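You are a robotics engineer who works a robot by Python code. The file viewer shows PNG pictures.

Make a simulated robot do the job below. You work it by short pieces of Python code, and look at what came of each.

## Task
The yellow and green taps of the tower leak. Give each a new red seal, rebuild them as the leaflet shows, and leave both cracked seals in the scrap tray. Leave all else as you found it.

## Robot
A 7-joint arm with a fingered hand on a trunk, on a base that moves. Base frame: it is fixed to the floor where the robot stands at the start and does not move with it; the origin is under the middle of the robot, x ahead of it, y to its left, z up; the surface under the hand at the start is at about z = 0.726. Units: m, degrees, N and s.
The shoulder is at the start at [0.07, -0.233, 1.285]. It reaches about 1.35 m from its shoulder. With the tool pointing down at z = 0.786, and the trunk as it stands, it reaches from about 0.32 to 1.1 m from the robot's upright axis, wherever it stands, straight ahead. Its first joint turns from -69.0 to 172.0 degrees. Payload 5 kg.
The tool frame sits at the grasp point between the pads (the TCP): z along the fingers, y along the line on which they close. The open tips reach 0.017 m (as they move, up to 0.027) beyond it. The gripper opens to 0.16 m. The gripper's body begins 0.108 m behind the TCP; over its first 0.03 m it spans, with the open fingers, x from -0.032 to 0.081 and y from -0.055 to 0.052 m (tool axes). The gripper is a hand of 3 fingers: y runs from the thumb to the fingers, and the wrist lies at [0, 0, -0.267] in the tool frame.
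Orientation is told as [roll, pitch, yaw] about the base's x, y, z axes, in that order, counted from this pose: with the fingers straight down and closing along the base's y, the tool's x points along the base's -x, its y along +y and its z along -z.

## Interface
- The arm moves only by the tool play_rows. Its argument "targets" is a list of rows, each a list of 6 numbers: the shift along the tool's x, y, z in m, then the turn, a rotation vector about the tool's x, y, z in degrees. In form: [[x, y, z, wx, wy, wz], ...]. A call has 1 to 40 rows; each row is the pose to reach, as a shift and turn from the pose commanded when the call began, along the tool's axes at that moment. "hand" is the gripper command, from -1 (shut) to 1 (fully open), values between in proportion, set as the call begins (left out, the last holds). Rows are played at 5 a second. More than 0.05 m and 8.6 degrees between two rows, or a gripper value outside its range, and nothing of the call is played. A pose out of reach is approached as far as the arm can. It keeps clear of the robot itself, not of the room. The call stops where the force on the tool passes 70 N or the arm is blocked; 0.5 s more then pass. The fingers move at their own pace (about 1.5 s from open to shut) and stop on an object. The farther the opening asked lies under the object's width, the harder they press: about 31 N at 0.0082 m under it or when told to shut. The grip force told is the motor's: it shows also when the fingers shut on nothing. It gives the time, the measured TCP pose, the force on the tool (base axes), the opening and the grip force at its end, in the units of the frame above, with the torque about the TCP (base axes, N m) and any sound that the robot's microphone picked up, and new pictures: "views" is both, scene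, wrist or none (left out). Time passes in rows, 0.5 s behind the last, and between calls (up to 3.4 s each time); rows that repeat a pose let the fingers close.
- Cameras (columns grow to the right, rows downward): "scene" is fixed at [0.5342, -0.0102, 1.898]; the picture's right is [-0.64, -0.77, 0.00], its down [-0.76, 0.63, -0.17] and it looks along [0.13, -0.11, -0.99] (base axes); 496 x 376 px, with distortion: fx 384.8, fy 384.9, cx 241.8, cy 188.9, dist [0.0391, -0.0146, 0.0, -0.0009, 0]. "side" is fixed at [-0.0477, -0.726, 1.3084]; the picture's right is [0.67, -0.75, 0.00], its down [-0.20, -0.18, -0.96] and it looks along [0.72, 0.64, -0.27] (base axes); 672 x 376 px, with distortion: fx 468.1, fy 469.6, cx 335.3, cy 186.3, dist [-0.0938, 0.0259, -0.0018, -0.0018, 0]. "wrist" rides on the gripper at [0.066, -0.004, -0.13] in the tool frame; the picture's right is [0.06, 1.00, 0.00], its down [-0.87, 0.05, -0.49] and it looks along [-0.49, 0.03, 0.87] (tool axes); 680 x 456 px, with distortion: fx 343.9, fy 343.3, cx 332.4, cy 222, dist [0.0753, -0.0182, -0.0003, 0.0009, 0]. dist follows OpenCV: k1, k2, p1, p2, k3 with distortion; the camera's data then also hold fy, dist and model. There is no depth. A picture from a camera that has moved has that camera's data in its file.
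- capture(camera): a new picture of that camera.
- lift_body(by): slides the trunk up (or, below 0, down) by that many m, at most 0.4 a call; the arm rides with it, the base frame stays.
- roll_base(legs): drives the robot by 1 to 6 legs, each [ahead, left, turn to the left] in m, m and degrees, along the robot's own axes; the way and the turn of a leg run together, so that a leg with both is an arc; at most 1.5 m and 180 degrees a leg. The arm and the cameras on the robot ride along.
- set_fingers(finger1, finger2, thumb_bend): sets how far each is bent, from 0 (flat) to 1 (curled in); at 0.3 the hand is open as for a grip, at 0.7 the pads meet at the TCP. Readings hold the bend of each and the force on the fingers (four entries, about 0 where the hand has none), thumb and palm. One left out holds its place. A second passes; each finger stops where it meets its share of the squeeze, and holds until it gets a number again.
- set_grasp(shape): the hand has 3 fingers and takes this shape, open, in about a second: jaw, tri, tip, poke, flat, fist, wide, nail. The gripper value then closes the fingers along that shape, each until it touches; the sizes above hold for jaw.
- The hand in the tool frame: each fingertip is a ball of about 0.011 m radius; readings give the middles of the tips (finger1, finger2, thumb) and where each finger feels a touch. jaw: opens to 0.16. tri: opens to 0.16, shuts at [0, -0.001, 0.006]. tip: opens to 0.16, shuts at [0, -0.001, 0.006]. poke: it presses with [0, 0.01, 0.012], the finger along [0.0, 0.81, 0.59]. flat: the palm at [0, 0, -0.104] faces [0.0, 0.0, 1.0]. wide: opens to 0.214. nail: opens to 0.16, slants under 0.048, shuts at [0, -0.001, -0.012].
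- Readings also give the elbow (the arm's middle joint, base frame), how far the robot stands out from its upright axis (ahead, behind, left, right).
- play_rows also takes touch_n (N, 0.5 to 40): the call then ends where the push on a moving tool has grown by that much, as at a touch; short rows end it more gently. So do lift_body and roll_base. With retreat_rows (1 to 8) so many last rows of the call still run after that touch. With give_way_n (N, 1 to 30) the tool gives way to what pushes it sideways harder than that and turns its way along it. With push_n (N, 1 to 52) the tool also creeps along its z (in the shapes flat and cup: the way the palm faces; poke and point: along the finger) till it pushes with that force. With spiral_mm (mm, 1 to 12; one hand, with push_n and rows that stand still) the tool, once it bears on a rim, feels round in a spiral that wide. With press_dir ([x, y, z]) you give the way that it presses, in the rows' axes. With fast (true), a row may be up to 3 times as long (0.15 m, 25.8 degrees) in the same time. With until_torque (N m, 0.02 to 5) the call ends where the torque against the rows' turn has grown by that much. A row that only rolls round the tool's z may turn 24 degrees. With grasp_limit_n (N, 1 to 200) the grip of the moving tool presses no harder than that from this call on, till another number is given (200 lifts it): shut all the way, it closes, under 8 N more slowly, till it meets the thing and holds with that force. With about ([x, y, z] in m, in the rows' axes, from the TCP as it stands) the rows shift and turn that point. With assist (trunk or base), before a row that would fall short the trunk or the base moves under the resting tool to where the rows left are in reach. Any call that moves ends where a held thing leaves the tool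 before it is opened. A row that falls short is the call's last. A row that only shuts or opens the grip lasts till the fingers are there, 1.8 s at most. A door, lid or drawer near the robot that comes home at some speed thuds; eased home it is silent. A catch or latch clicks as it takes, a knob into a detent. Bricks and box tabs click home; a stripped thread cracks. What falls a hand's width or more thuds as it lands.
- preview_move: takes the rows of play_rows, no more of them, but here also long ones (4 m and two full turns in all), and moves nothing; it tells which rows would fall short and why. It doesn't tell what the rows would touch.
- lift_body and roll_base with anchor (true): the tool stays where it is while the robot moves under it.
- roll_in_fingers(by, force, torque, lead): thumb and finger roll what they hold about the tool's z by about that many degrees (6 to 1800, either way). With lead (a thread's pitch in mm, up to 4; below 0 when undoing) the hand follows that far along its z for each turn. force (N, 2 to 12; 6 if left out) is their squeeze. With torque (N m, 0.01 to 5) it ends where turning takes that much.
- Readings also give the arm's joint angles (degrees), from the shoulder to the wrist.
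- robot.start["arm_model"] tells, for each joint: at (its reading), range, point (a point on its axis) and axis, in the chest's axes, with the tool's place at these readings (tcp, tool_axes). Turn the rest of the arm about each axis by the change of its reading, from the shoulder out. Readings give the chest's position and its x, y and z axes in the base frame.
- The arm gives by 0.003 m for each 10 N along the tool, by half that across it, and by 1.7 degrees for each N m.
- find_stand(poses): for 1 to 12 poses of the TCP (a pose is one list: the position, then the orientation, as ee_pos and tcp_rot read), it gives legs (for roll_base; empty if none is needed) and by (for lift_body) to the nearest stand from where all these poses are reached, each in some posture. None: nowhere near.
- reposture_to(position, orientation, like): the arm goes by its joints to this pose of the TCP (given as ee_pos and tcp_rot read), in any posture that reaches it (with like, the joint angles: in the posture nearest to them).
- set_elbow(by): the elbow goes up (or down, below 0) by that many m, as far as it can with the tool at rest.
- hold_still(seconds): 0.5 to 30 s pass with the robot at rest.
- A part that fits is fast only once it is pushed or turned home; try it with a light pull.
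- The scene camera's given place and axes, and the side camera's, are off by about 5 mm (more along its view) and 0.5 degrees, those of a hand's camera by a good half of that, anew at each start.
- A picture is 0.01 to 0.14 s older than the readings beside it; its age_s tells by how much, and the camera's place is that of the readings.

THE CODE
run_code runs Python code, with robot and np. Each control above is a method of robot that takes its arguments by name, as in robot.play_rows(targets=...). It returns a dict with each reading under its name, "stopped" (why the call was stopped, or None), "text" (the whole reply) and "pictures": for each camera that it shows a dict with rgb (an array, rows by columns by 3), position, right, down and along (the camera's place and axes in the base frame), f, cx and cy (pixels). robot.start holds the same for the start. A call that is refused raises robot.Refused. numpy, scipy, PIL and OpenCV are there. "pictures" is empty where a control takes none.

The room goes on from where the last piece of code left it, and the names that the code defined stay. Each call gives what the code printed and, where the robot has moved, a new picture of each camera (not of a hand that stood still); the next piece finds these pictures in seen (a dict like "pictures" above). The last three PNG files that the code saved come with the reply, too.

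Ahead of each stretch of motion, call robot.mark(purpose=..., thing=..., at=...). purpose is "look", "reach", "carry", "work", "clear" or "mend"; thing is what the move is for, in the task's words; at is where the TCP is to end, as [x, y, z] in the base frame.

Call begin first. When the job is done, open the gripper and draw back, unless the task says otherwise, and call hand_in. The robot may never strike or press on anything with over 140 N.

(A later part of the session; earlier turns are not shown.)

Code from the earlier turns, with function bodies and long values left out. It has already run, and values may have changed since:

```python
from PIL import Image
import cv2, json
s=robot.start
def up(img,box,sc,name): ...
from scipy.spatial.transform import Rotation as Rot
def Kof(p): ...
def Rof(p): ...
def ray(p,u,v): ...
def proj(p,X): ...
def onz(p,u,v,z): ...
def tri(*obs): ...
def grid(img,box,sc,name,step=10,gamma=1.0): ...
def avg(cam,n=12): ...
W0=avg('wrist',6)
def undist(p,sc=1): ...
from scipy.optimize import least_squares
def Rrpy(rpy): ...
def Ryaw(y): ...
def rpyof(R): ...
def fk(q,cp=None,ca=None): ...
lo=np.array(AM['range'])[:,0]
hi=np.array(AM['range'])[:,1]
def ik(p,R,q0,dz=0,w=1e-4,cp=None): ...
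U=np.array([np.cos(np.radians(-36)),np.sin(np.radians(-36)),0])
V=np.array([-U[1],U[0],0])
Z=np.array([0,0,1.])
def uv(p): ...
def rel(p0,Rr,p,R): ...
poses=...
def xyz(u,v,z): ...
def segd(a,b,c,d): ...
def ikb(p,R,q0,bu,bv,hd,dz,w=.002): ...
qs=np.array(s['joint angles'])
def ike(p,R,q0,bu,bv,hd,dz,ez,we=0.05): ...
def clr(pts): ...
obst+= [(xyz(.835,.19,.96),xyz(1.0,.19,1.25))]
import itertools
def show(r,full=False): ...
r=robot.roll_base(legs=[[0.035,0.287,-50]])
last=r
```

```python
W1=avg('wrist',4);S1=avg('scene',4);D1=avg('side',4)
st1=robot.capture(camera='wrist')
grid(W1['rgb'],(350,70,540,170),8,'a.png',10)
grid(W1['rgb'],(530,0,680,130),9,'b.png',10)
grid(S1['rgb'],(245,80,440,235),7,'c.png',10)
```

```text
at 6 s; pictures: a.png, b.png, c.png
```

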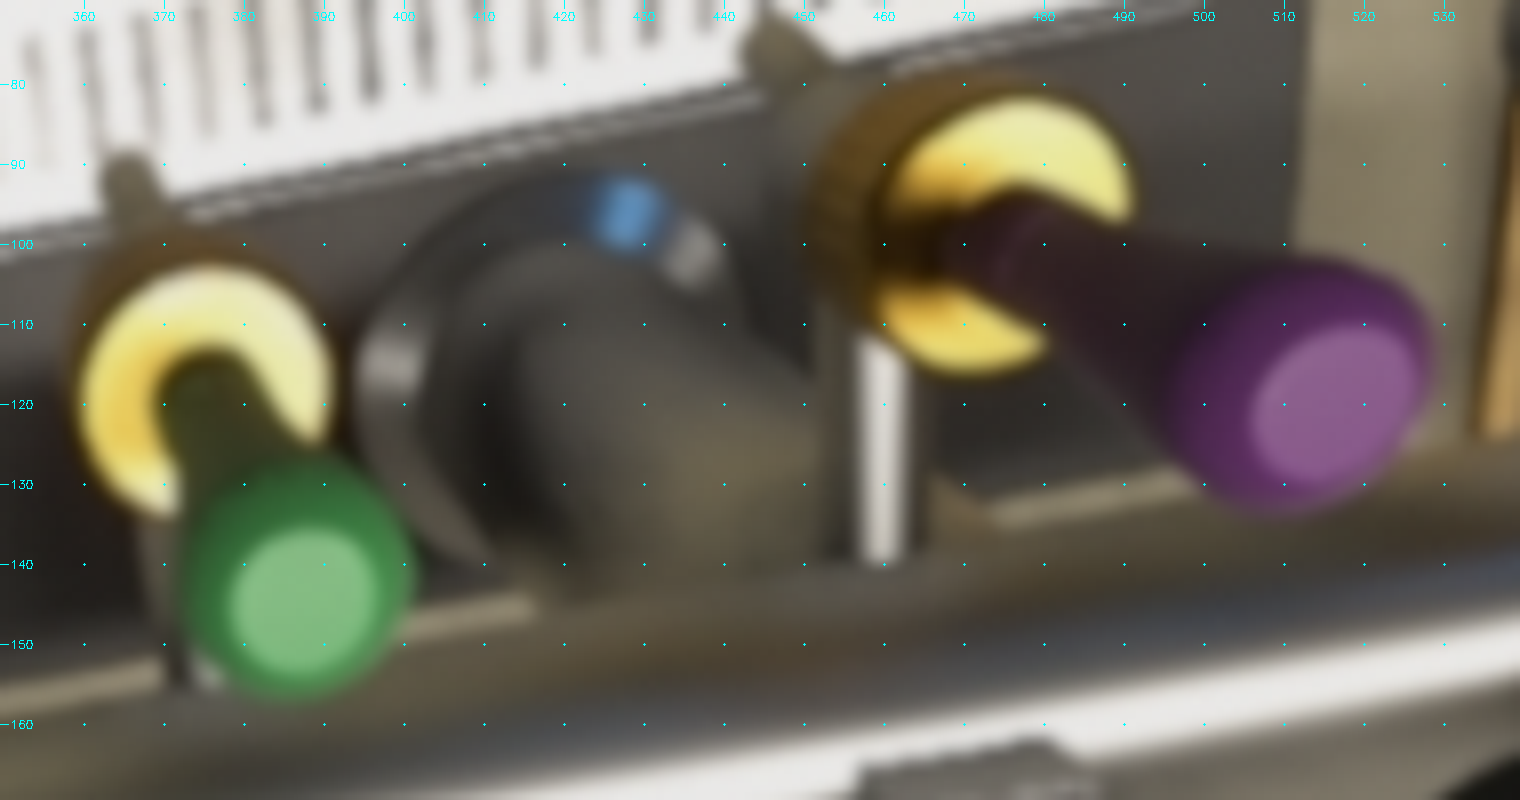

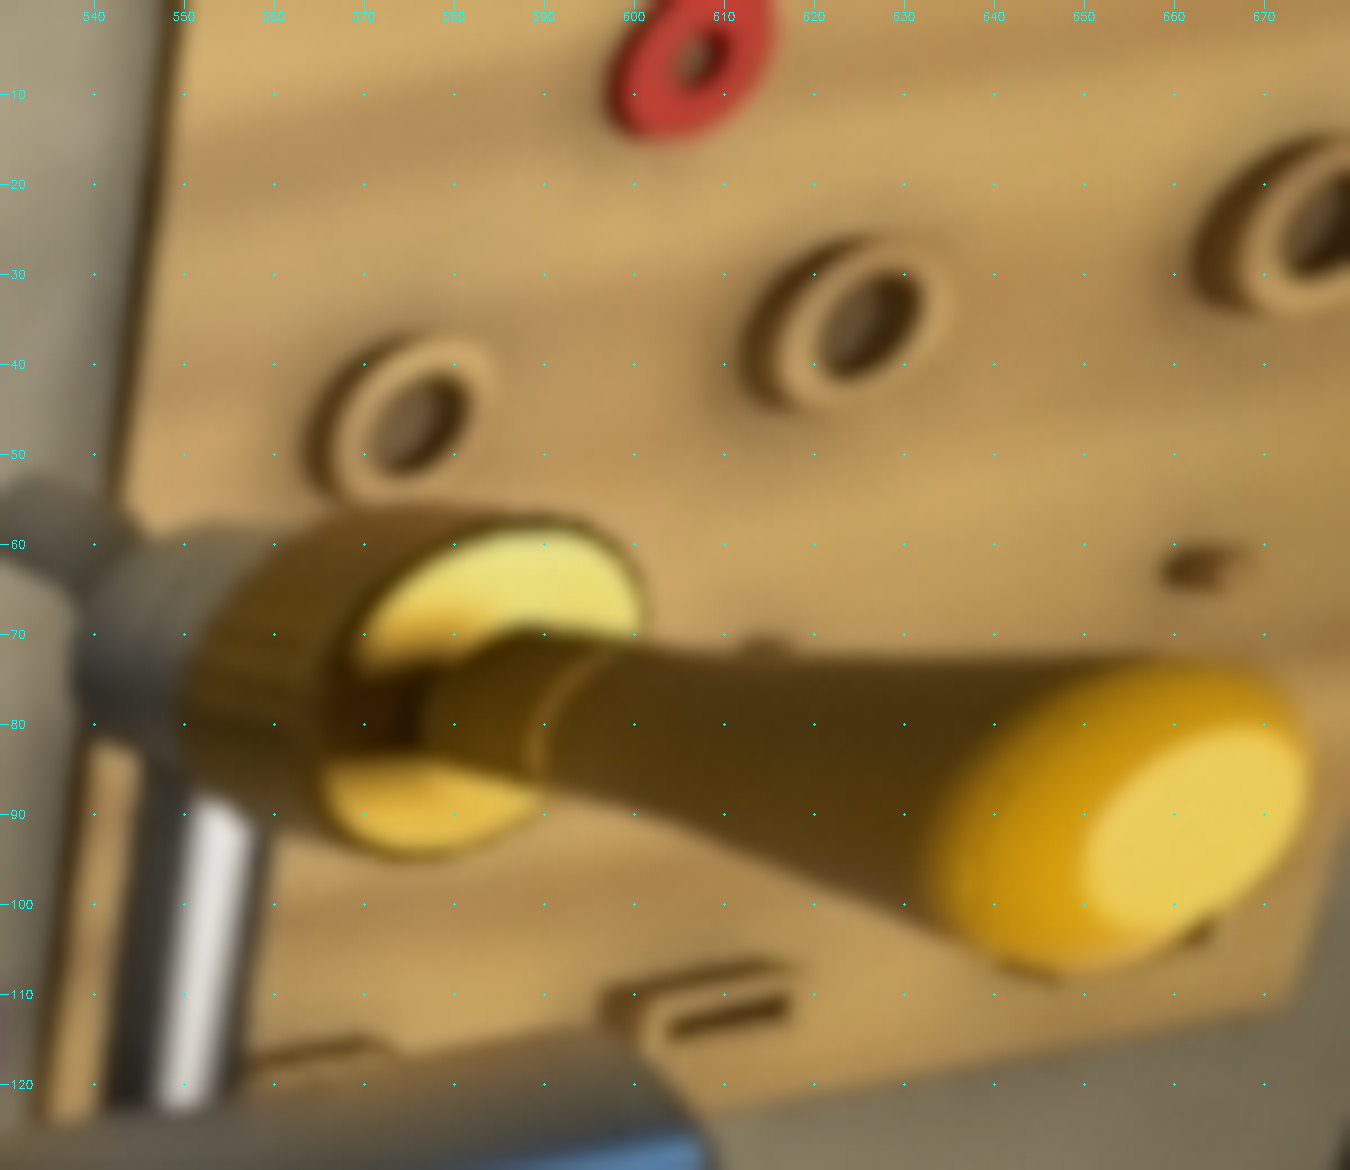

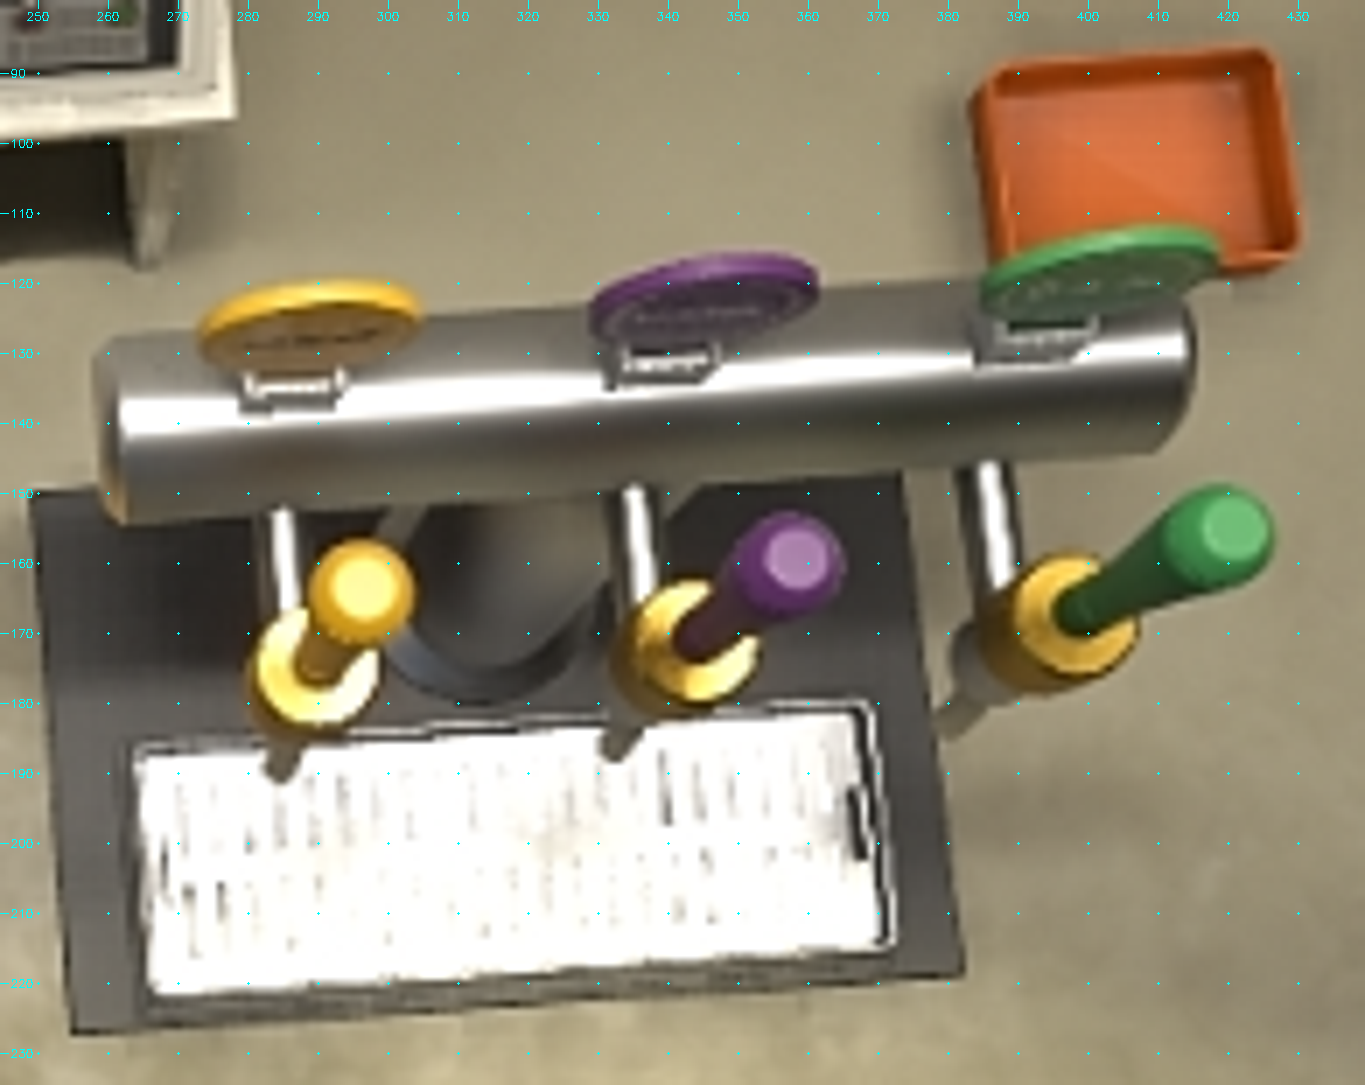

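```python
CAM={}
def kind(p): return {384.8:'scene',468.1:'side',343.9:'wrist'}[round(float(p['f']),1)]
OFF={k:np.zeros(6) for k in('scene','side','wrist')}
def cor(p,off=None):
    o=(off or OFF)[kind(p)]; R=Rof(p); 
    u_,_,vt=np.linalg.svd(R); R=u_@vt
    q=dict(p); q['position']=np.array(p['position'])+R.T@o[:3]; R2=Rot.from_rotvec(o[3:]).as_matrix()@R
    q['right'],q['down'],q['along']=R2; return q
OBS={
'Ytop':[(S1,296.4,163.7),(D1,355,132.3),(W0,416,72),(W1,662.3,91.5)],
'Ptop':[(S1,358.5,159.4),(D1,375.3,145),(W1,516.2,119.8)],
'Gtop':[(S1,420.7,155.2),(D1,402.5,162.3),(W1,387.3,144.6)],
'Ycol':[(S1,290,174.6),(D1,354.5,191.3),(W0,379,50),(W1,583,76.5)],
'Pcol':[(S1,344.3,171),(D1,374.3,211.3),(W1,474.5,99)],
'Gcol':[(S1,398.5,167.3),(D1,400,238.5),(W1,375.2,118.6)],
'seal1':[(S1,210.2,170.7),(D1,368,289.3),(W0,404,167.5)],
'seal2':[(S1,205.1,212.5),(D1,316.5,291.5),(W0,472,116),(W1,607.3,6)],
'ring1':[(S1,219.3,193),(D1,342,295),(W0,427,126.8),(W1,576.3,46.8)],
'ring2':[(S1,191,195),(D1,334.3,279.5),(W0,461,158.5),(W1,626.3,35.6)],
'ring3':[(S1,162.8,197),(D1,327,266),(W0,494.5,187.5)],
'bFR':[(S1,238.8,244.8),(W0,486.5,10)],
'bFL':[(S1,149.3,251.3),(W0,594.5,131.5)],
'bBL':[(S1,146,145.3),(W0,439,258.5),(W1,672,111)],
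}
PT={}
def bundle(verbose=True,extra=None):
    global OFF
    names=list(OBS); X0=[PT[n] if n in PT else tri(*[(cor(p),a,b) for p,a,b in OBS[n]])[0] for n in names]
    x0=np.r_[OFF['scene'],OFF['side'],OFF['wrist'],np.ravel(X0)]
    pr=np.r_[[.005,.005,.008],[np.radians(.5)]*3,[.005,.005,.008],[np.radians(.5)]*3,[.003,.003,.004],[np.radians(.3)]*3]
    def f(x):
        off=dict(scene=x[:6],side=x[6:12],wrist=x[12:18]); res=[x[:18]/pr]; cache={}
        X=dict(zip(names,x[18:].reshape(-1,3)))
        for n in names:
            for p,a,b in OBS[n]:
                if id(p) not in cache: cache[id(p)]=cor(p,off)
                d=np.linalg.norm(X[n]-p['position']); sg=np.hypot(.5,.0006*p['f']/d) if kind(p)=='wrist' else .4
                res.append((proj(cache[id(p)],X[n])[0]-[a,b])/sg)
        if extra: res.append(extra(X,off))
        return np.concatenate(res)
    r=least_squares(f,x0,x_scale=.001,loss='soft_l1',f_scale=2);x=r.x
    OFF=dict(scene=x[:6],side=x[6:12],wrist=x[12:18])
    for n,X in zip(names,x[18:].reshape(-1,3)): PT[n]=X
    if verbose:
        for k,o in OFF.items(): print(k,o[:3]*1000,np.degrees(o[3:]))
        for n in names: print(n,PT[n],uv(PT[n]),[tuple(np.round(proj(cor(p),PT[n])[0]-[a,b],1).tolist()) for p,a,b in OBS[n]])
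bundle()
```

```text
scene [ 0.296  -0.9057 -4.528 ] [0.0424 0.269  0.0406]
side [ 1.4564 -0.0127 -1.8997] [ 0.1717 -0.2736 -0.1655]
wrist [ 0.0597 -1.8459 -0.3324] [ 0.1243 -0.2158 -0.0141]
Ytop [ 0.6018 -0.2006  1.1677] [0.6048 0.1914 1.1677] [(0.1, -0.1), (-0.0, 0.2), (-0.1, -0.2), (0.2, 0.0)]
Ptop [ 0.531  -0.2992  1.168 ] [0.6054 0.07   1.168 ] [(0.1, -0.0), (0.0, 0.1), (0.1, -0.0)]
Gtop [ 0.4605 -0.3971  1.1681] [ 0.6059 -0.0506  1.1681] [(0.1, 0.0), (0.3, -0.0), (0.2, -0.7)]
Ycol [ 0.6017 -0.2008  1.0578] [0.6048 0.1912 1.0578] [(-0.1, 0.3), (-0.1, -0.2), (-0.2, 0.4), (-0.3, -0.1)]
Pcol [ 0.5313 -0.2995  1.0592] [0.6059 0.07   1.0592] [(-0.1, -0.1), (-0.2, -0.0), (-0.3, 0.2)]
Gcol [ 0.4608 -0.3973  1.0601] [ 0.6063 -0.0505  1.0601] [(0.0, -0.0), (-0.1, 0.0), (0.0, 0.2)]
seal1 [ 0.7946 -0.0918  0.7353] [0.6968 0.3928 0.7353] [(0.1, -0.0), (-0.0, 0.0), (0.1, 0.1)]
seal2 [0.7036 0.0015 0.733 ] [0.5683 0.4148 0.733 ] [(0.0, -0.1), (-0.4, 0.0), (0.0, 0.1), (-0.0, 0.3)]
ring1 [ 0.7215 -0.0689  0.7417] [0.6242 0.3683 0.7417] [(-0.1, -0.0), (0.2, 0.0), (-0.1, -0.2), (0.1, -0.1)]
ring2 [0.7719 0.001  0.7399] [0.6238 0.4545 0.7399] [(0.1, -0.1), (0.1, 0.0), (0.9, 0.1), (-0.3, 0.2)]
ring3 [0.8218 0.0719 0.7379] [0.6226 0.5412 0.7379] [(-0.0, 0.2), (0.3, -0.0), (0.1, -0.1)]
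bFR [ 0.5632 -0.0157  0.7249] [0.4649 0.3183 0.7249] [(-0.0, -0.0), (-0.0, -0.0)]
bFL [0.7198 0.2035 0.7294] [0.4627 0.5877 0.7294] [(-0.1, -0.1), (0.0, -0.2)]
bBL [0.9895 0.0129 0.7248] [0.7929 0.592  0.7248] [(-0.0, 0.1), (-0.7, 0.0), (0.3, -0.2)]
at 6 s; pictures: none, as the robot has not moved
```

```python
from scipy.spatial.transform import Slerp
from scipy.interpolate import CubicSpline
LOG=[]
def cur(): return np.array(last['ee_pos'],float),Rrpy(last['tcp_rot'])
def play(rows,quiet=False,**kw):
    global last
    r=robot.play_rows(targets=[[float(x) for x in w] for w in rows],**kw); last=r; LOG.append(r)
    if not quiet: show(r)
    return r
def rounded(P,rad):
    P=[np.array(p,float) for p in P]; out=[P[0]]
    for i in range(1,len(P)-1):
        a,b,c=P[i-1],P[i],P[i+1]; la,lc=np.linalg.norm(a-b),np.linalg.norm(c-b)
        rr=rad[i-1] if hasattr(rad,'__len__') else rad
        A=b+(a-b)/la*min(rr,la*.5);C=b+(c-b)/lc*min(rr,lc*.5)
        for t in np.linspace(0,1,12): out.append((1-t)**2*A+2*t*(1-t)*b+t*t*C)
    out.append(P[-1]); return np.array(out)
def plan(wps,R=None,step=.04,rad=.05,rstep=7.,rspan=(0,1),nmin=2):
    p0,Rc=cur(); R=Rc if R is None else (Ryaw(R) if np.isscalar(R) else R)
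    C=rounded([p0]+list(wps),rad); d=np.r_[0,np.cumsum(np.linalg.norm(np.diff(C,axis=0),axis=1))]; L=d[-1]
    rv=Rot.from_matrix(Rc.T@R).as_rotvec(degrees=True); ang=np.linalg.norm(rv)
    n=max(nmin,int(np.ceil(max(L/step,ang/rstep/(rspan[1]-rspan[0])))))
    w=np.array([.35,.75]+[1]*max(n-2,0)+[.7,.3]) if n>=3 else np.array([1.]*n)
    if n>=3 and w.sum()<n: w=np.r_[w[:2],1,w[2:]]
    f=np.cumsum(w)/w.sum(); rows=[]
    for t in f:
        p=np.array([np.interp(t*L,d,C[:,k]) for k in range(3)])
        tt=np.clip((t-rspan[0])/(rspan[1]-rspan[0]),0,1)
        rows.append(np.r_[Rc.T@(p-p0),rv*tt])
    return rows
def go(wps,R=None,step=.04,rad=.05,rstep=7.,rspan=(0,1),nmin=2,hold=0,**kw):
    rows=plan(wps,R,step,rad,rstep,rspan,nmin); rows+=[rows[-1]]*hold
    return play(rows,**kw)
def hw(w): return float(np.clip(w/0.08-1,-1,1))
robot.mark(purpose='reach',thing='yellow tap handle',at=[0.602,-0.2006,1.145])
Y=PT['Ytop'].copy()
r=go([[Y[0],Y[1],1.27],[Y[0],Y[1],1.192]],-36,hand=hw(.07),rad=.06)
```

```text
stopped: None | time: 9.1 | ee_pos: [0.6026, -0.1976, 1.1936] | tcp_rot: [0.0, -0.1, -36.0] | contact_force: [0.5, -0.3, -0.2] | torque: [0.01, -0.03, 0.0] | gripper_width: 0.0705 | finger_force: 0.0 | joint angles: [117.4, 13.0, -113.8, 115.1, -63.4, 16.8, 86.9] | elbow: [0.2668, -0.4104, 1.723]
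    joints allow a turn about the tool's z of: [90.0, -270.0]
at 9 s; pictures: scene, wrist, side
```

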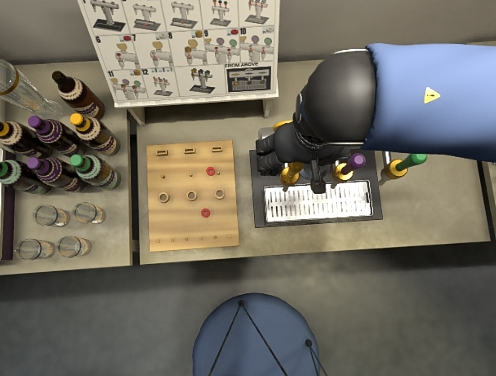

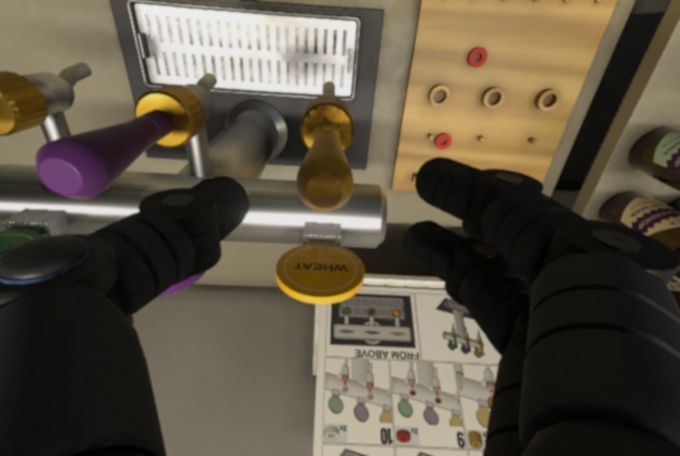

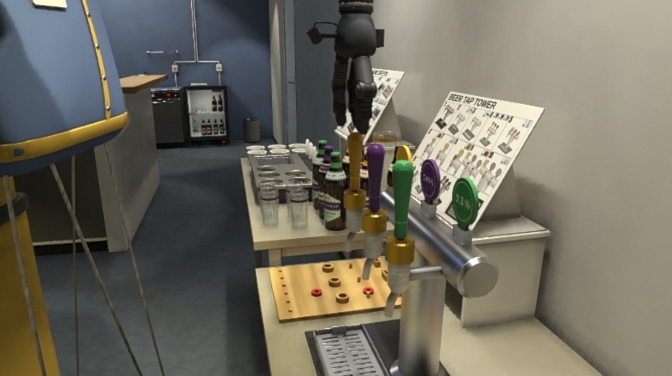

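```python
W2=avg('wrist',4);D2=avg('side',4); L2=last
print(last['fingertips'],last['ee_pos'])
def overlay(p,box,sc,name,circles=(),pts=(),gamma=.7,step=10):
    grid(p['rgb'],box,sc,name,step,gamma); a=np.array(Image.open(name)).copy(); q=cor(p)
    def T(u): return ((u+.5-np.array(box[:2]))*sc)
    for c in circles:
        t=np.linspace(0,2*np.pi,60)
        if len(c)>2 and c[2]=='ball':
            d=c[0]-q['position'];d/=np.linalg.norm(d);e1=np.cross(d,Z);e1/=np.linalg.norm(e1);e2=np.cross(d,e1)
        else: e1,e2=U,V
        X=np.array(c[0])+c[1]*(np.outer(np.cos(t),e1)+np.outer(np.sin(t),e2))
        for u in T(proj(q,X)): cv2.circle(a,(int(u[0]),int(u[1])),1,(255,0,255),-1)
    for X in pts:
        u=T(proj(q,X))[0]; cv2.drawMarker(a,(int(u[0]),int(u[1])),(0,255,0),0,12,1)
    Image.fromarray(a).save(name)
def tips(r):
    p,R=np.array(r['ee_pos']),Rrpy(r['tcp_rot']); return [p+R@np.array(t) for t in r['fingertips']]
overlay(W2,(190,70,490,270),5,'a.png',[(t,.011,'ball') for t in tips(last)]+[(PT['Ytop'],.008),(PT['Ycol'],.02)],[PT['Ytop'],PT['Ycol']])
overlay(W2,(380,0,630,200),6,'b.png',[],[PT[k] for k in('ring1','ring2','ring3','seal1','seal2')],gamma=1)
overlay(W2,(20,70,220,210),6,'c.png',[],[PT[k] for k in('Ptop','Pcol')],gamma=.8)
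```

```text
[[0.0145, 0.0456, 0.0051], [-0.0153, 0.045, 0.0057], [-0.0003, -0.0475, 0.005]] [0.6026, -0.1976, 1.1936]
at 9 s; pictures: a.png, b.png, c.png
```

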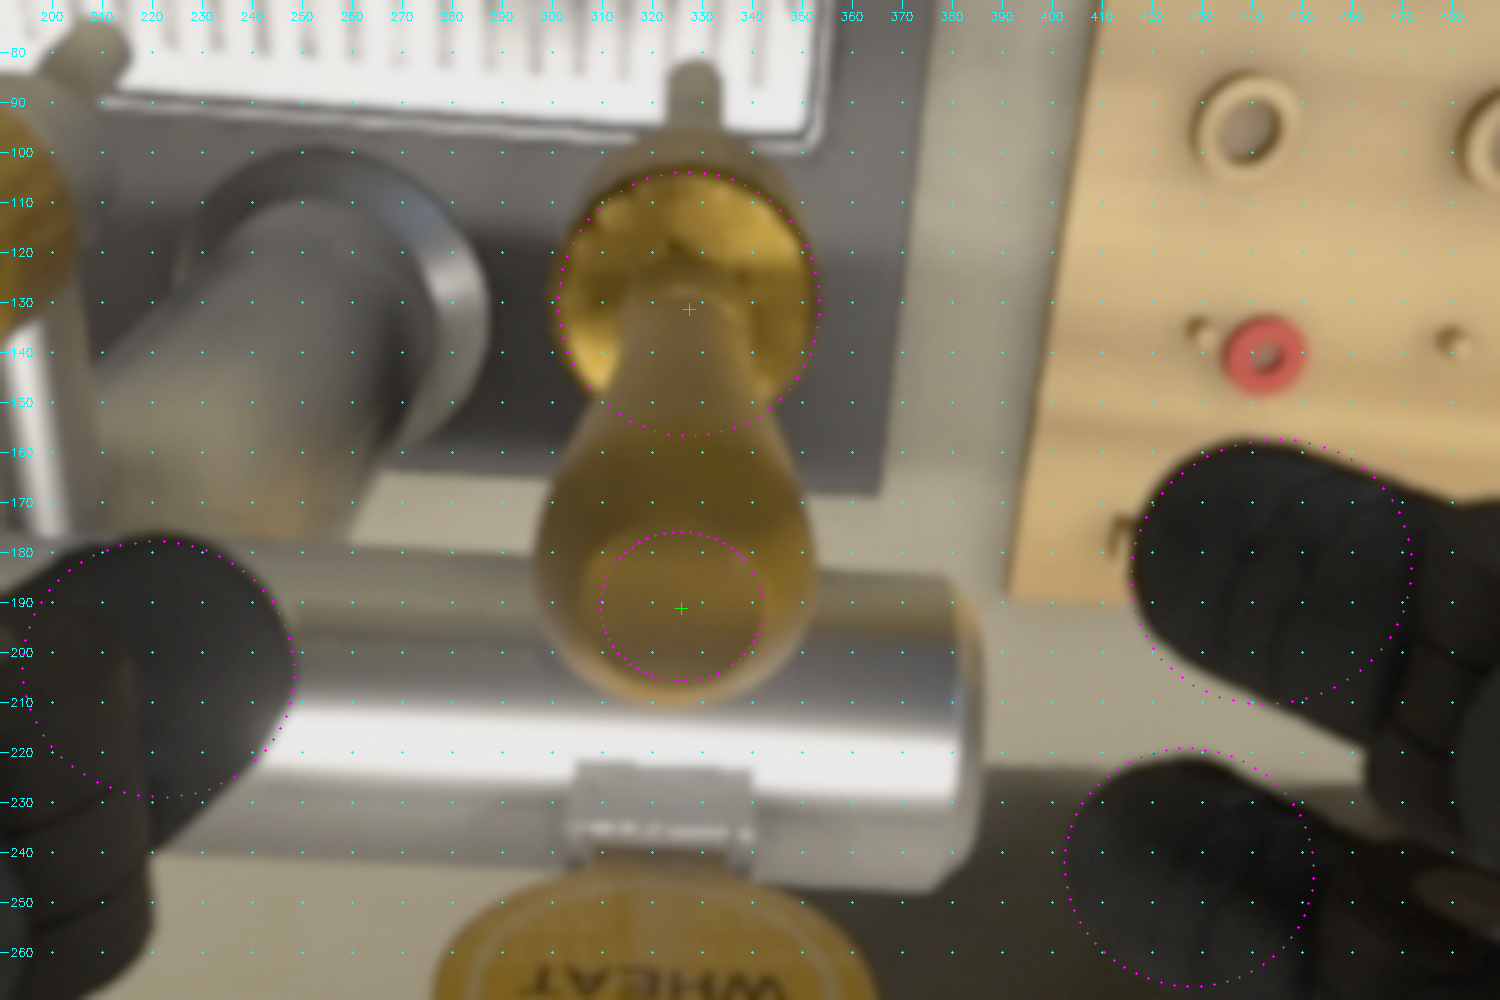

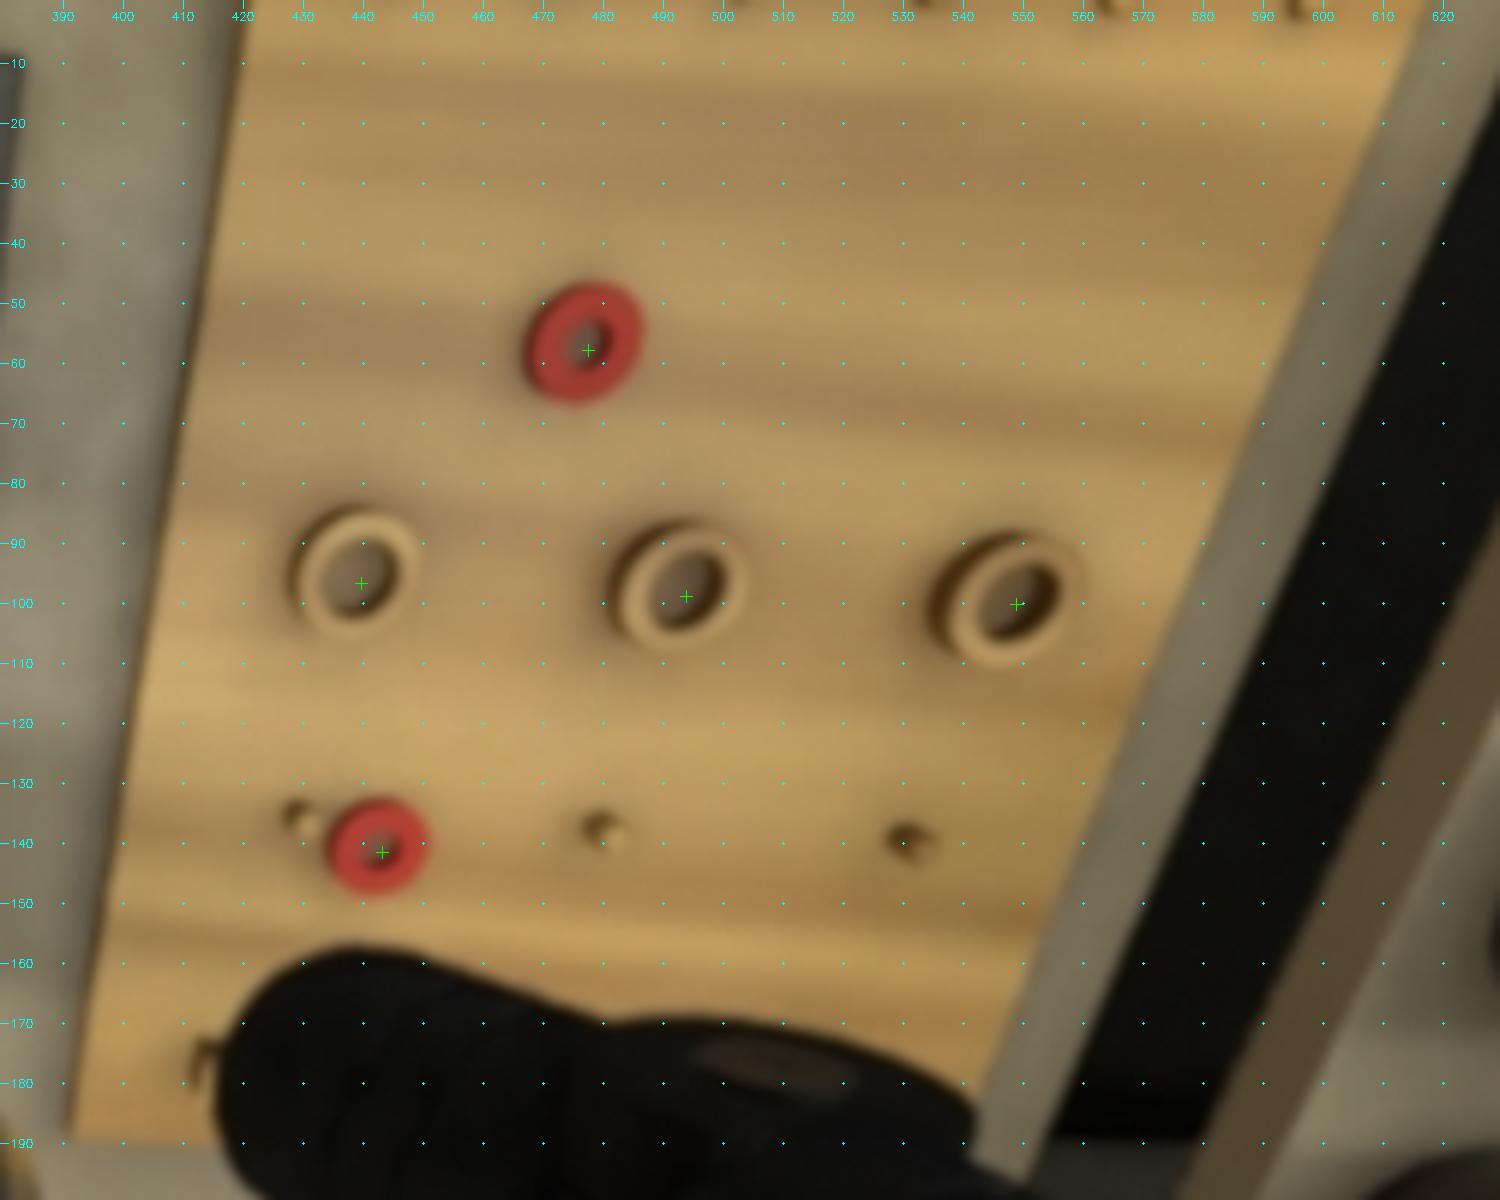

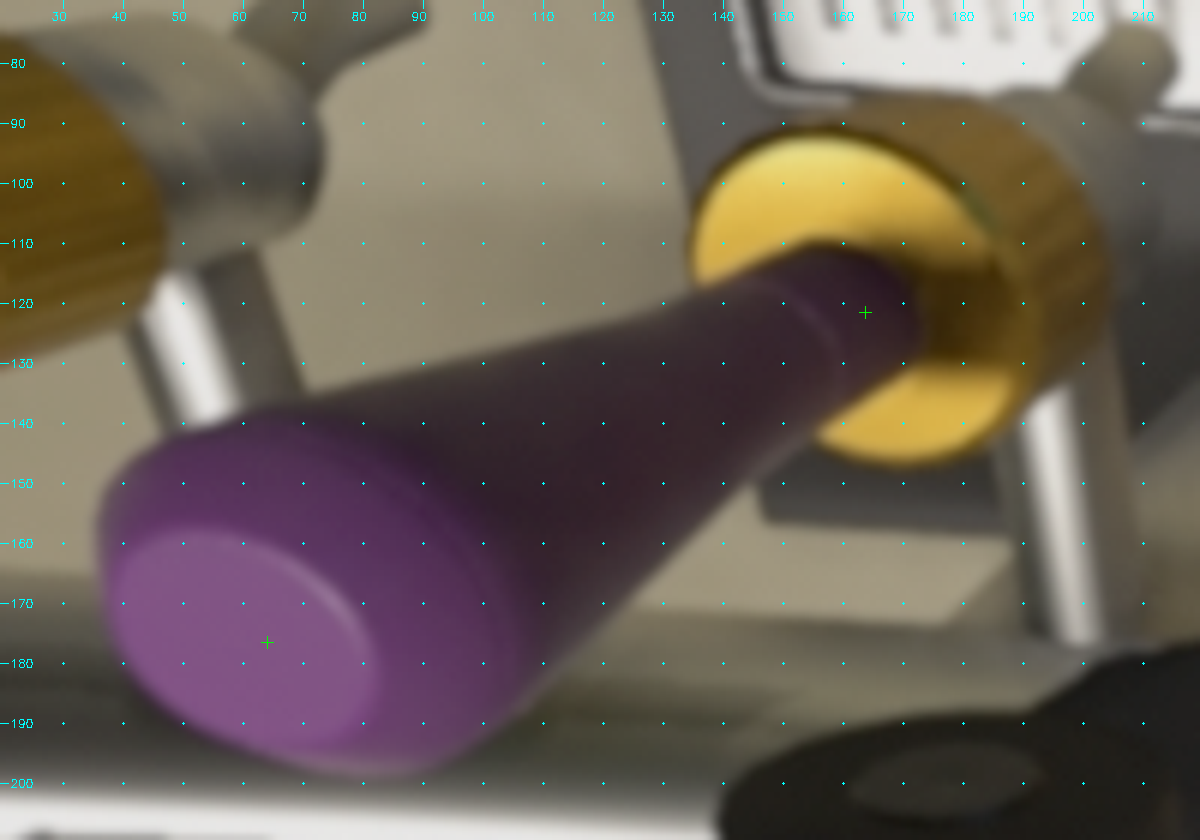

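```python
OBS['Ytop'].append((W2,324.3,191.5));OBS['Ycol'].append((W2,326.3,130));OBS['Ptop'].append((W2,61.5,176));OBS['Pcol'].append((W2,163,120.3))
OBS['ring1'].append((W2,439.6,95.8));OBS['ring2'].append((W2,494,98));OBS['ring3'].append((W2,549.3,99.6));OBS['seal1'].append((W2,443,141));OBS['seal2'].append((W2,477.6,57))
OBS['peg2']=[(W2,481.5,139),(W0,432,185.7),(S1,190.3,174),(D1,358.5,277.3)]
OBS['peg3']=[(W2,534,141),(W0,464.7,212.7),(S1,162,175.6),(D1,350,263.5)]
bundle()
Y=(PT['Ytop']+PT['Ycol'])/2
r=go([[Y[0],Y[1],1.143]],-36,step=.02,hand=hw(.045))
```

```text
scene [ 1.4966 -0.7891 -3.9885] [0.0945 0.3909 0.2316]
side [ 2.1145 -0.9741 -3.8769] [ 0.2065 -0.1716 -0.1709]
wrist [ 1.2474 -2.0631  0.1214] [ 0.1845 -0.3124  0.1879]
Ytop [ 0.6017 -0.1997  1.1683] [0.6042 0.1921 1.1683] [(0.1, -0.1), (-0.0, 0.1), (-0.3, -0.1), (0.4, 0.3), (0.1, -0.9)]
Ptop [ 0.5315 -0.2982  1.1684] [0.6053 0.0711 1.1684] [(0.1, -0.0), (0.0, 0.1), (0.2, 0.2), (-0.0, -0.3)]
Gtop [ 0.4615 -0.3961  1.1684] [ 0.6062 -0.0492  1.1684] [(0.1, 0.0), (0.2, -0.0), (0.2, -0.6)]
Ycol [ 0.6016 -0.1998  1.0581] [0.6041 0.192  1.0581] [(-0.0, 0.3), (-0.1, -0.2), (-0.3, 0.1), (-0.4, -0.1), (0.4, 0.4)]
Pcol [ 0.5318 -0.2985  1.0592] [0.6057 0.0711 1.0592] [(-0.2, -0.1), (-0.2, -0.1), (-0.3, 0.1), (-0.0, 0.1)]
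Gcol [ 0.4619 -0.3964  1.0599] [ 0.6067 -0.0492  1.0599] [(-0.0, -0.0), (-0.0, -0.0), (-0.0, 0.0)]
seal1 [ 0.7947 -0.09    0.7343] [0.6958 0.3943 0.7343] [(0.1, -0.1), (-0.1, 0.0), (-0.0, -0.0), (0.1, 0.0)]
seal2 [0.7032 0.0032 0.7322] [0.567  0.4159 0.7322] [(0.0, -0.1), (-0.3, 0.0), (0.0, -0.0), (-0.0, 0.1), (0.0, 0.2)]
ring1 [ 0.7214 -0.0673  0.7409] [0.6232 0.3696 0.7409] [(-0.0, -0.1), (0.2, 0.0), (-0.2, -0.3), (0.1, -0.3), (0.2, 0.2)]
ring2 [0.7716 0.003  0.7391] [0.6225 0.4559 0.7391] [(0.1, -0.1), (0.0, 0.0), (0.9, 0.1), (-0.3, -0.0), (-0.0, 0.2)]
ring3 [0.8214 0.0742 0.7372] [0.6209 0.5428 0.7372] [(-0.1, 0.1), (0.1, -0.0), (0.2, -0.0), (-0.2, 0.1)]
bFR [ 0.5629 -0.0144  0.7235] [0.4638 0.3192 0.7235] [(-0.1, -0.1), (-0.0, -0.1)]
bFL [0.7188 0.2055 0.7284] [0.4607 0.5887 0.7284] [(-0.1, -0.2), (0.0, -0.2)]
bBL [0.9892 0.0155 0.7242] [0.7912 0.594  0.7242] [(-0.0, 0.1), (-0.8, -0.1), (0.3, -0.3)]
peg2 [ 0.8245 -0.0354  0.738 ] [0.6878 0.456  0.738 ] [(-0.1, -0.0), (0.2, 0.2), (0.0, 0.0), (0.0, 0.0)]
peg3 [0.8751 0.0359 0.7375] [0.6869 0.5434 0.7375] [(-0.3, 0.0), (0.2, 0.4), (-0.0, 0.4), (0.1, -0.0)]
stopped: None | time: 10.6 | ee_pos: [0.6031, -0.1991, 1.1433] | tcp_rot: [-0.1, -0.1, -36.0] | contact_force: [-0.4, -0.1, -0.4] | torque: [0.0, -0.01, -0.02] | gripper_width: 0.0436 | finger_force: 0.1 | joint angles: [113.8, 12.2, -116.1, 114.6, -61.9, 12.6, 86.6] | elbow: [0.2827, -0.4159, 1.6904]
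    joints allow a turn about the tool's z of: [90.0, -270.0]
at 11 s; pictures: scene, wrist, side
```

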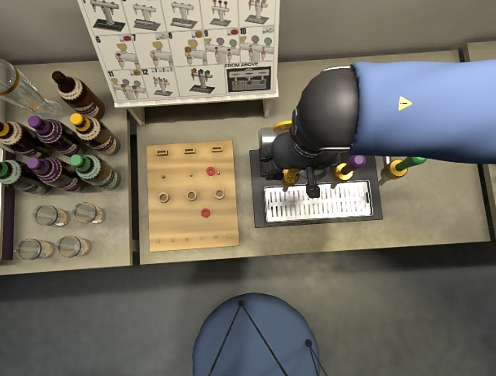

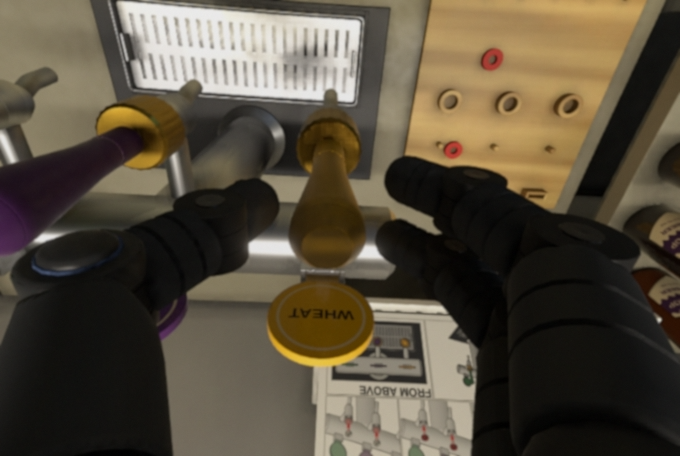

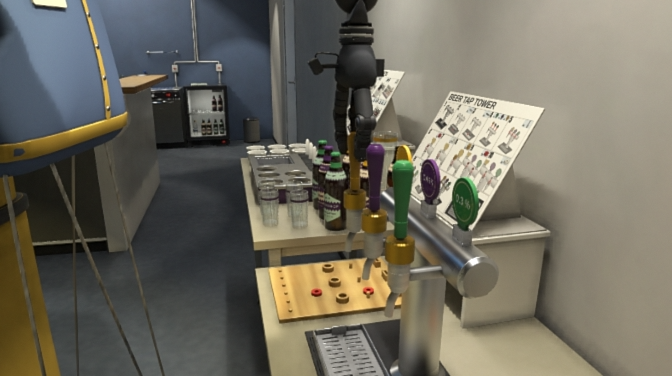

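```python
r=play([[0.0008,-0.0025,0,0,0,0]]*3,hand=-1,grasp_limit_n=20); print(r['finger forces'],r['fingertips'])
print(r['text'])
robot.mark(purpose='work',thing='yellow tap handle',at=[0.602,-0.2006,1.18])
r=play([[0,0,-0.002*i,0,0,0] for i in range(1,5)],touch_n=8); print(r['finger forces'],r['fingertips'])
```

```text
stopped: None | time: 11.7 | ee_pos: [0.6004, -0.2013, 1.142] | tcp_rot: [0.0, -0.1, -36.0] | contact_force: [0.8, 0.6, -0.2] | torque: [0.03, -0.01, 0.0] | gripper_width: 0.0178 | finger_force: 0.4 | joint angles: [113.8, 12.5, -116.2, 114.8, -61.9, 12.4, 86.5] | elbow: [0.2795, -0.4172, 1.6922]
    mean force: [0.11, 0.04, -0.31] / touch: [[0.0076, 0.0125, 0.006], [-0.0072, 0.0128, 0.0066], [0.0003, -0.0106, 0.0039]] / joints allow a turn about the tool's z of: [90.0, -270.0]
[0.5, 0.6, 0.1, 0.1, 1.2, 0.1] [[0.0152, 0.0198, 0.0061], [-0.0144, 0.0201, 0.0051], [0.0, -0.0205, 0.0054]]
time: 11.7
ee_pos: [0.6004, -0.2013, 1.142]
tcp_rot: [0.0, -0.1, -36.0]
contact_force: [0.8, 0.6, -0.2]
mean force: [0.11, 0.04, -0.31]
torque: [0.03, -0.01, 0.0]
gripper_width: 0.0178
finger_force: 0.4
shape: jaw
bend: [0.65, 0.65, 0.66]
finger forces: [0.5, 0.6, 0.1, 0.1, 1.2, 0.1]
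fingertips: [[0.0152, 0.0198, 0.0061], [-0.0144, 0.0201, 0.0051], [0.0, -0.0205, 0.0054]]
touch: [[0.0076, 0.0125, 0.006], [-0.0072, 0.0128, 0.0066], [0.0003, -0.0106, 0.0039]]
joint angles: [113.8, 12.5, -116.2, 114.8, -61.9, 12.4, 86.5]
elbow: [0.2795, -0.4172, 1.6922]
joints allow a turn about the tool's z of: [90.0, -270.0]
trunk travel left (down, up): [-0.872, 0.068]
robot x, y, heading: [0.1499, 0.2377, -49.4]
stands out: [0.677, 0.28, 0.28, 0.413]
chest position: [0.1501, 0.2282, 1.481]
chest axes: [[0.648, -0.7616, -0.0047], [0.7616, 0.648, 0.002], [0.0015, -0.0049, 1.0]]
stopped: stopped in row 3: the force on the tool changed by as much as was asked; the commanded pose now lies on the row's line, as far along as the tool got | time: 12.8 | ee_pos: [0.6003, -0.203, 1.1413] | tcp_rot: [0.0, -0.1, -36.0] | contact_force: [-0.5, 0.4, 0.6] | torque: [0.02, 0.03, -0.01] | gripper_width: 0.0164 | finger_force: 20.0 | joint angles: [114.2, 12.4, -116.7, 114.8, -61.4, 12.7, 86.5] | elbow: [0.2796, -0.4173, 1.6937]
    touch: [[0.0099, 0.0121, 0.0051], [-0.0101, 0.0127, 0.0051], [0.0006, -0.0094, 0.0038]] / joints allow a turn about the tool's z of: [90.0, -270.0] / heard: pop
[8.2, 8.8, 0.0, 0.0, 17.9, 0.0] [[0.015, 0.0169, 0.0059], [-0.0154, 0.0185, 0.0053], [-0.0002, -0.0182, 0.0035]]
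at 13 s; pictures: scene, wrist, side
```

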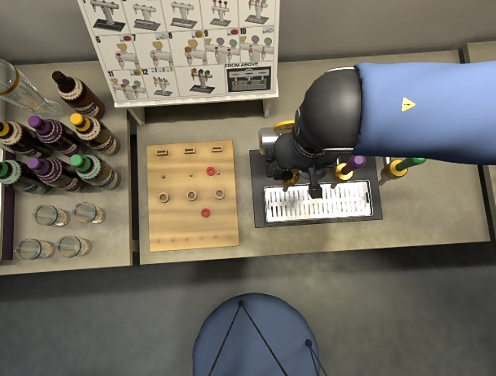

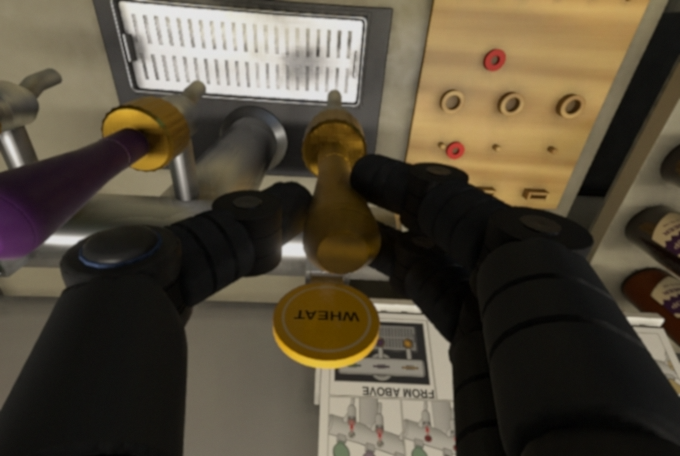

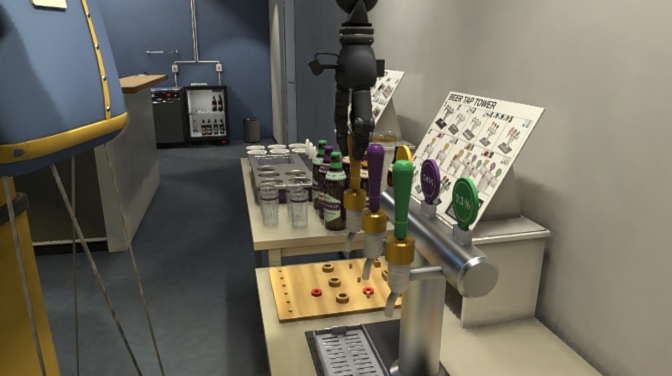

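```python
HY=dict(p=np.array(last['ee_pos']),r=last)
W3=avg('wrist',3);D3=avg('side',3)
robot.mark(purpose='carry',thing='yellow tap handle',at=[0.821,0.074,0.815])
r=play([[0,0,-z,0,0,0] for z in (.004,.009,.014,.019,.024,.029,.034,.039,.044)],touch_n=14); print(r['finger forces'],r['fingertips'])
D4=avg('side',3);W4=avg('wrist',3)
a=np.hstack([D3['rgb'][100:260,325:395],D4['rgb'][100:260,325:395]])
Image.fromarray(a).resize((140*7,160*7),Image.BICUBIC).save('a.png')
```

```text
stopped: None | time: 15.0 | ee_pos: [0.5993, -0.2034, 1.1864] | tcp_rot: [0.0, -0.1, -36.0] | contact_force: [-0.1, -0.4, -0.2] | torque: [-0.01, 0.02, 0.05] | gripper_width: 0.0164 | finger_force: 20.0 | joint angles: [117.0, 13.3, -114.2, 115.1, -63.3, 16.2, 86.4] | elbow: [0.265, -0.4105, 1.7194]
    touch: [[0.0098, 0.0121, 0.0049], [-0.0105, 0.0119, 0.005], [-0.0008, -0.0099, 0.0044]] / joints allow a turn about the tool's z of: [90.0, -270.0]
[8.4, 9.1, 0.0, 0.1, 17.7, 0.0] [[0.015, 0.0169, 0.0059], [-0.0154, 0.0185, 0.0053], [-0.0002, -0.0182, 0.0035]]
at 15 s; pictures: scene, wrist, side, a.png
```

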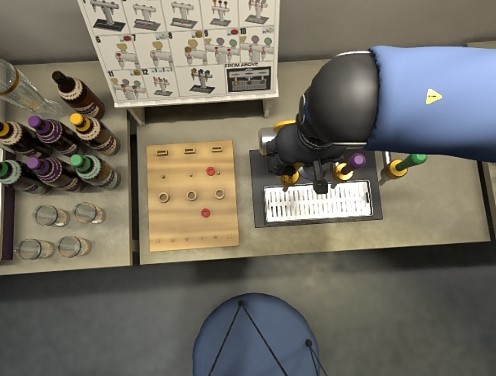

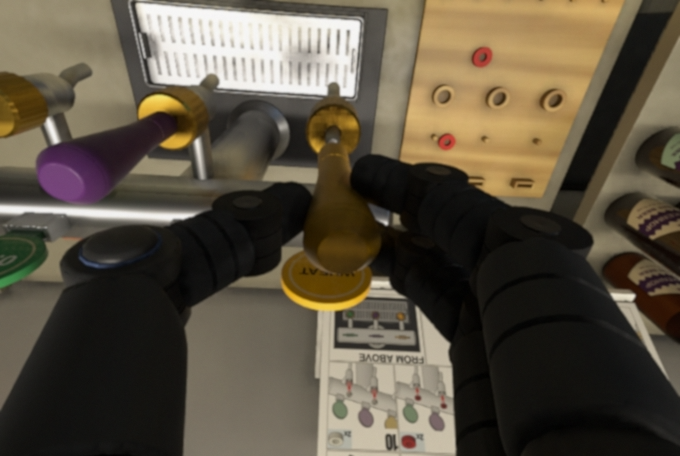

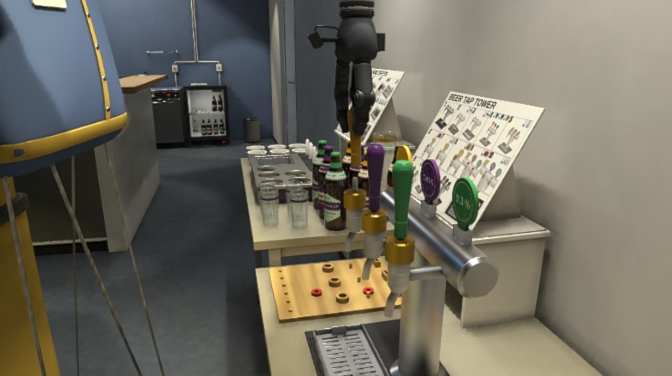

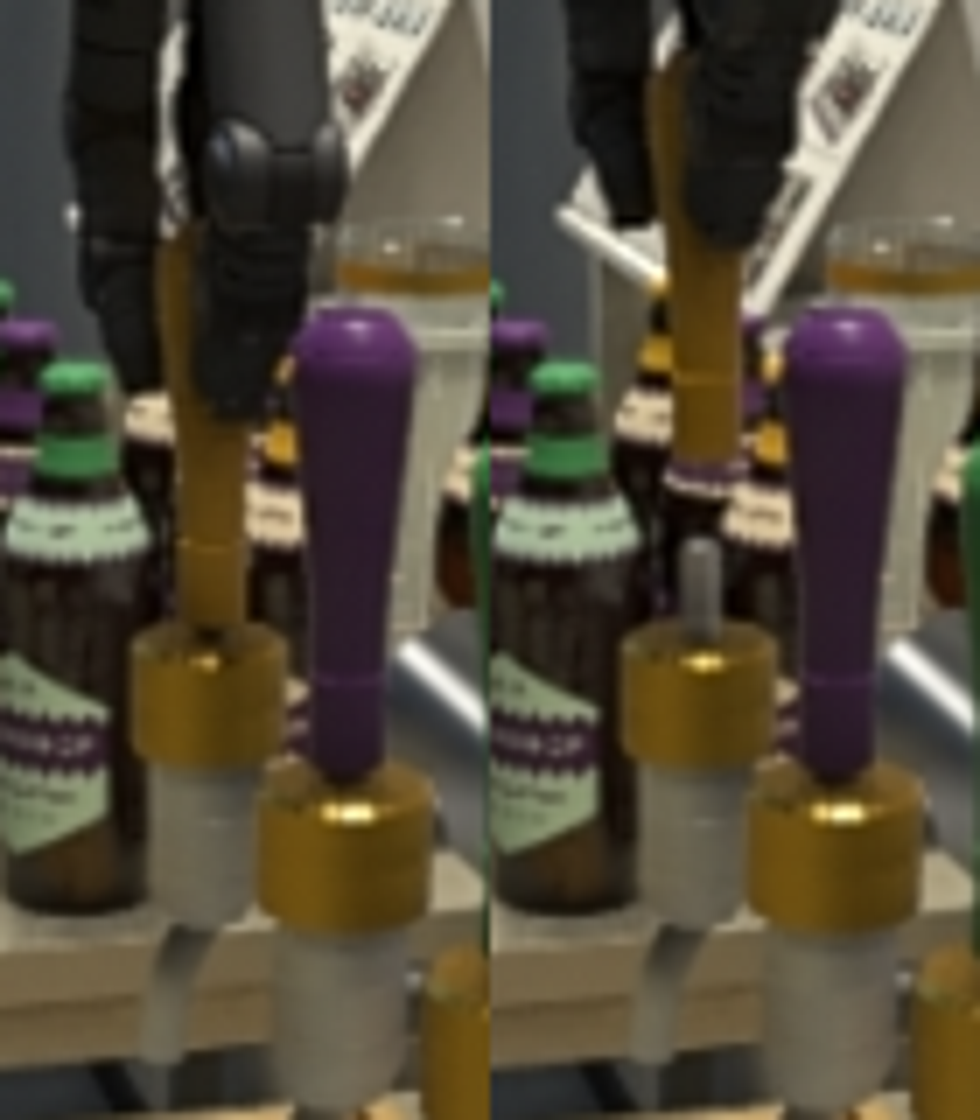

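```python
def ortho(p,c,half,z,res=.0001,gamma=.8,name=None,tick=.005):
    q=cor(p); n=int(2*half/res); cu,cv_,_=uv(np.array([c[0],c[1],0]))
    ii,jj=np.mgrid[0:n,0:n]; uu=cu+half-(ii+.5)*res; vv=cv_+half-(jj+.5)*res
    X=uu[...,None]*U+vv[...,None]*V+z*Z; m=proj(q,X.reshape(-1,3)).reshape(n,n,2).astype(np.float32)
    a=cv2.remap(p['rgb'],m[...,0],m[...,1],cv2.INTER_CUBIC); a=(255*(a/255.)**gamma).astype(np.uint8)
    k=int(half/tick)
    for i in range(-k,k+1):
        for j in range(-k,k+1): cv2.circle(a,(int(n/2+j*tick/res),int(n/2+i*tick/res)),2 if i==j==0 else 1,(0,255,255),-1)
    if name: Image.fromarray(a).save(name)
    return a
A=np.hstack([ortho(W3,PT[k],.022,PT[k][2]) for k in('ring1','peg2','seal2')])
B=np.hstack([ortho(W4,PT[k],.022,PT[k][2]) for k in('ring3','peg3','seal1')])
Image.fromarray(np.vstack([A,B])).save('a.png')
grid(D4['rgb'],(265,250,405,325),10,'b.png',10)
```

```text
at 15 s; pictures: a.png, b.png
```

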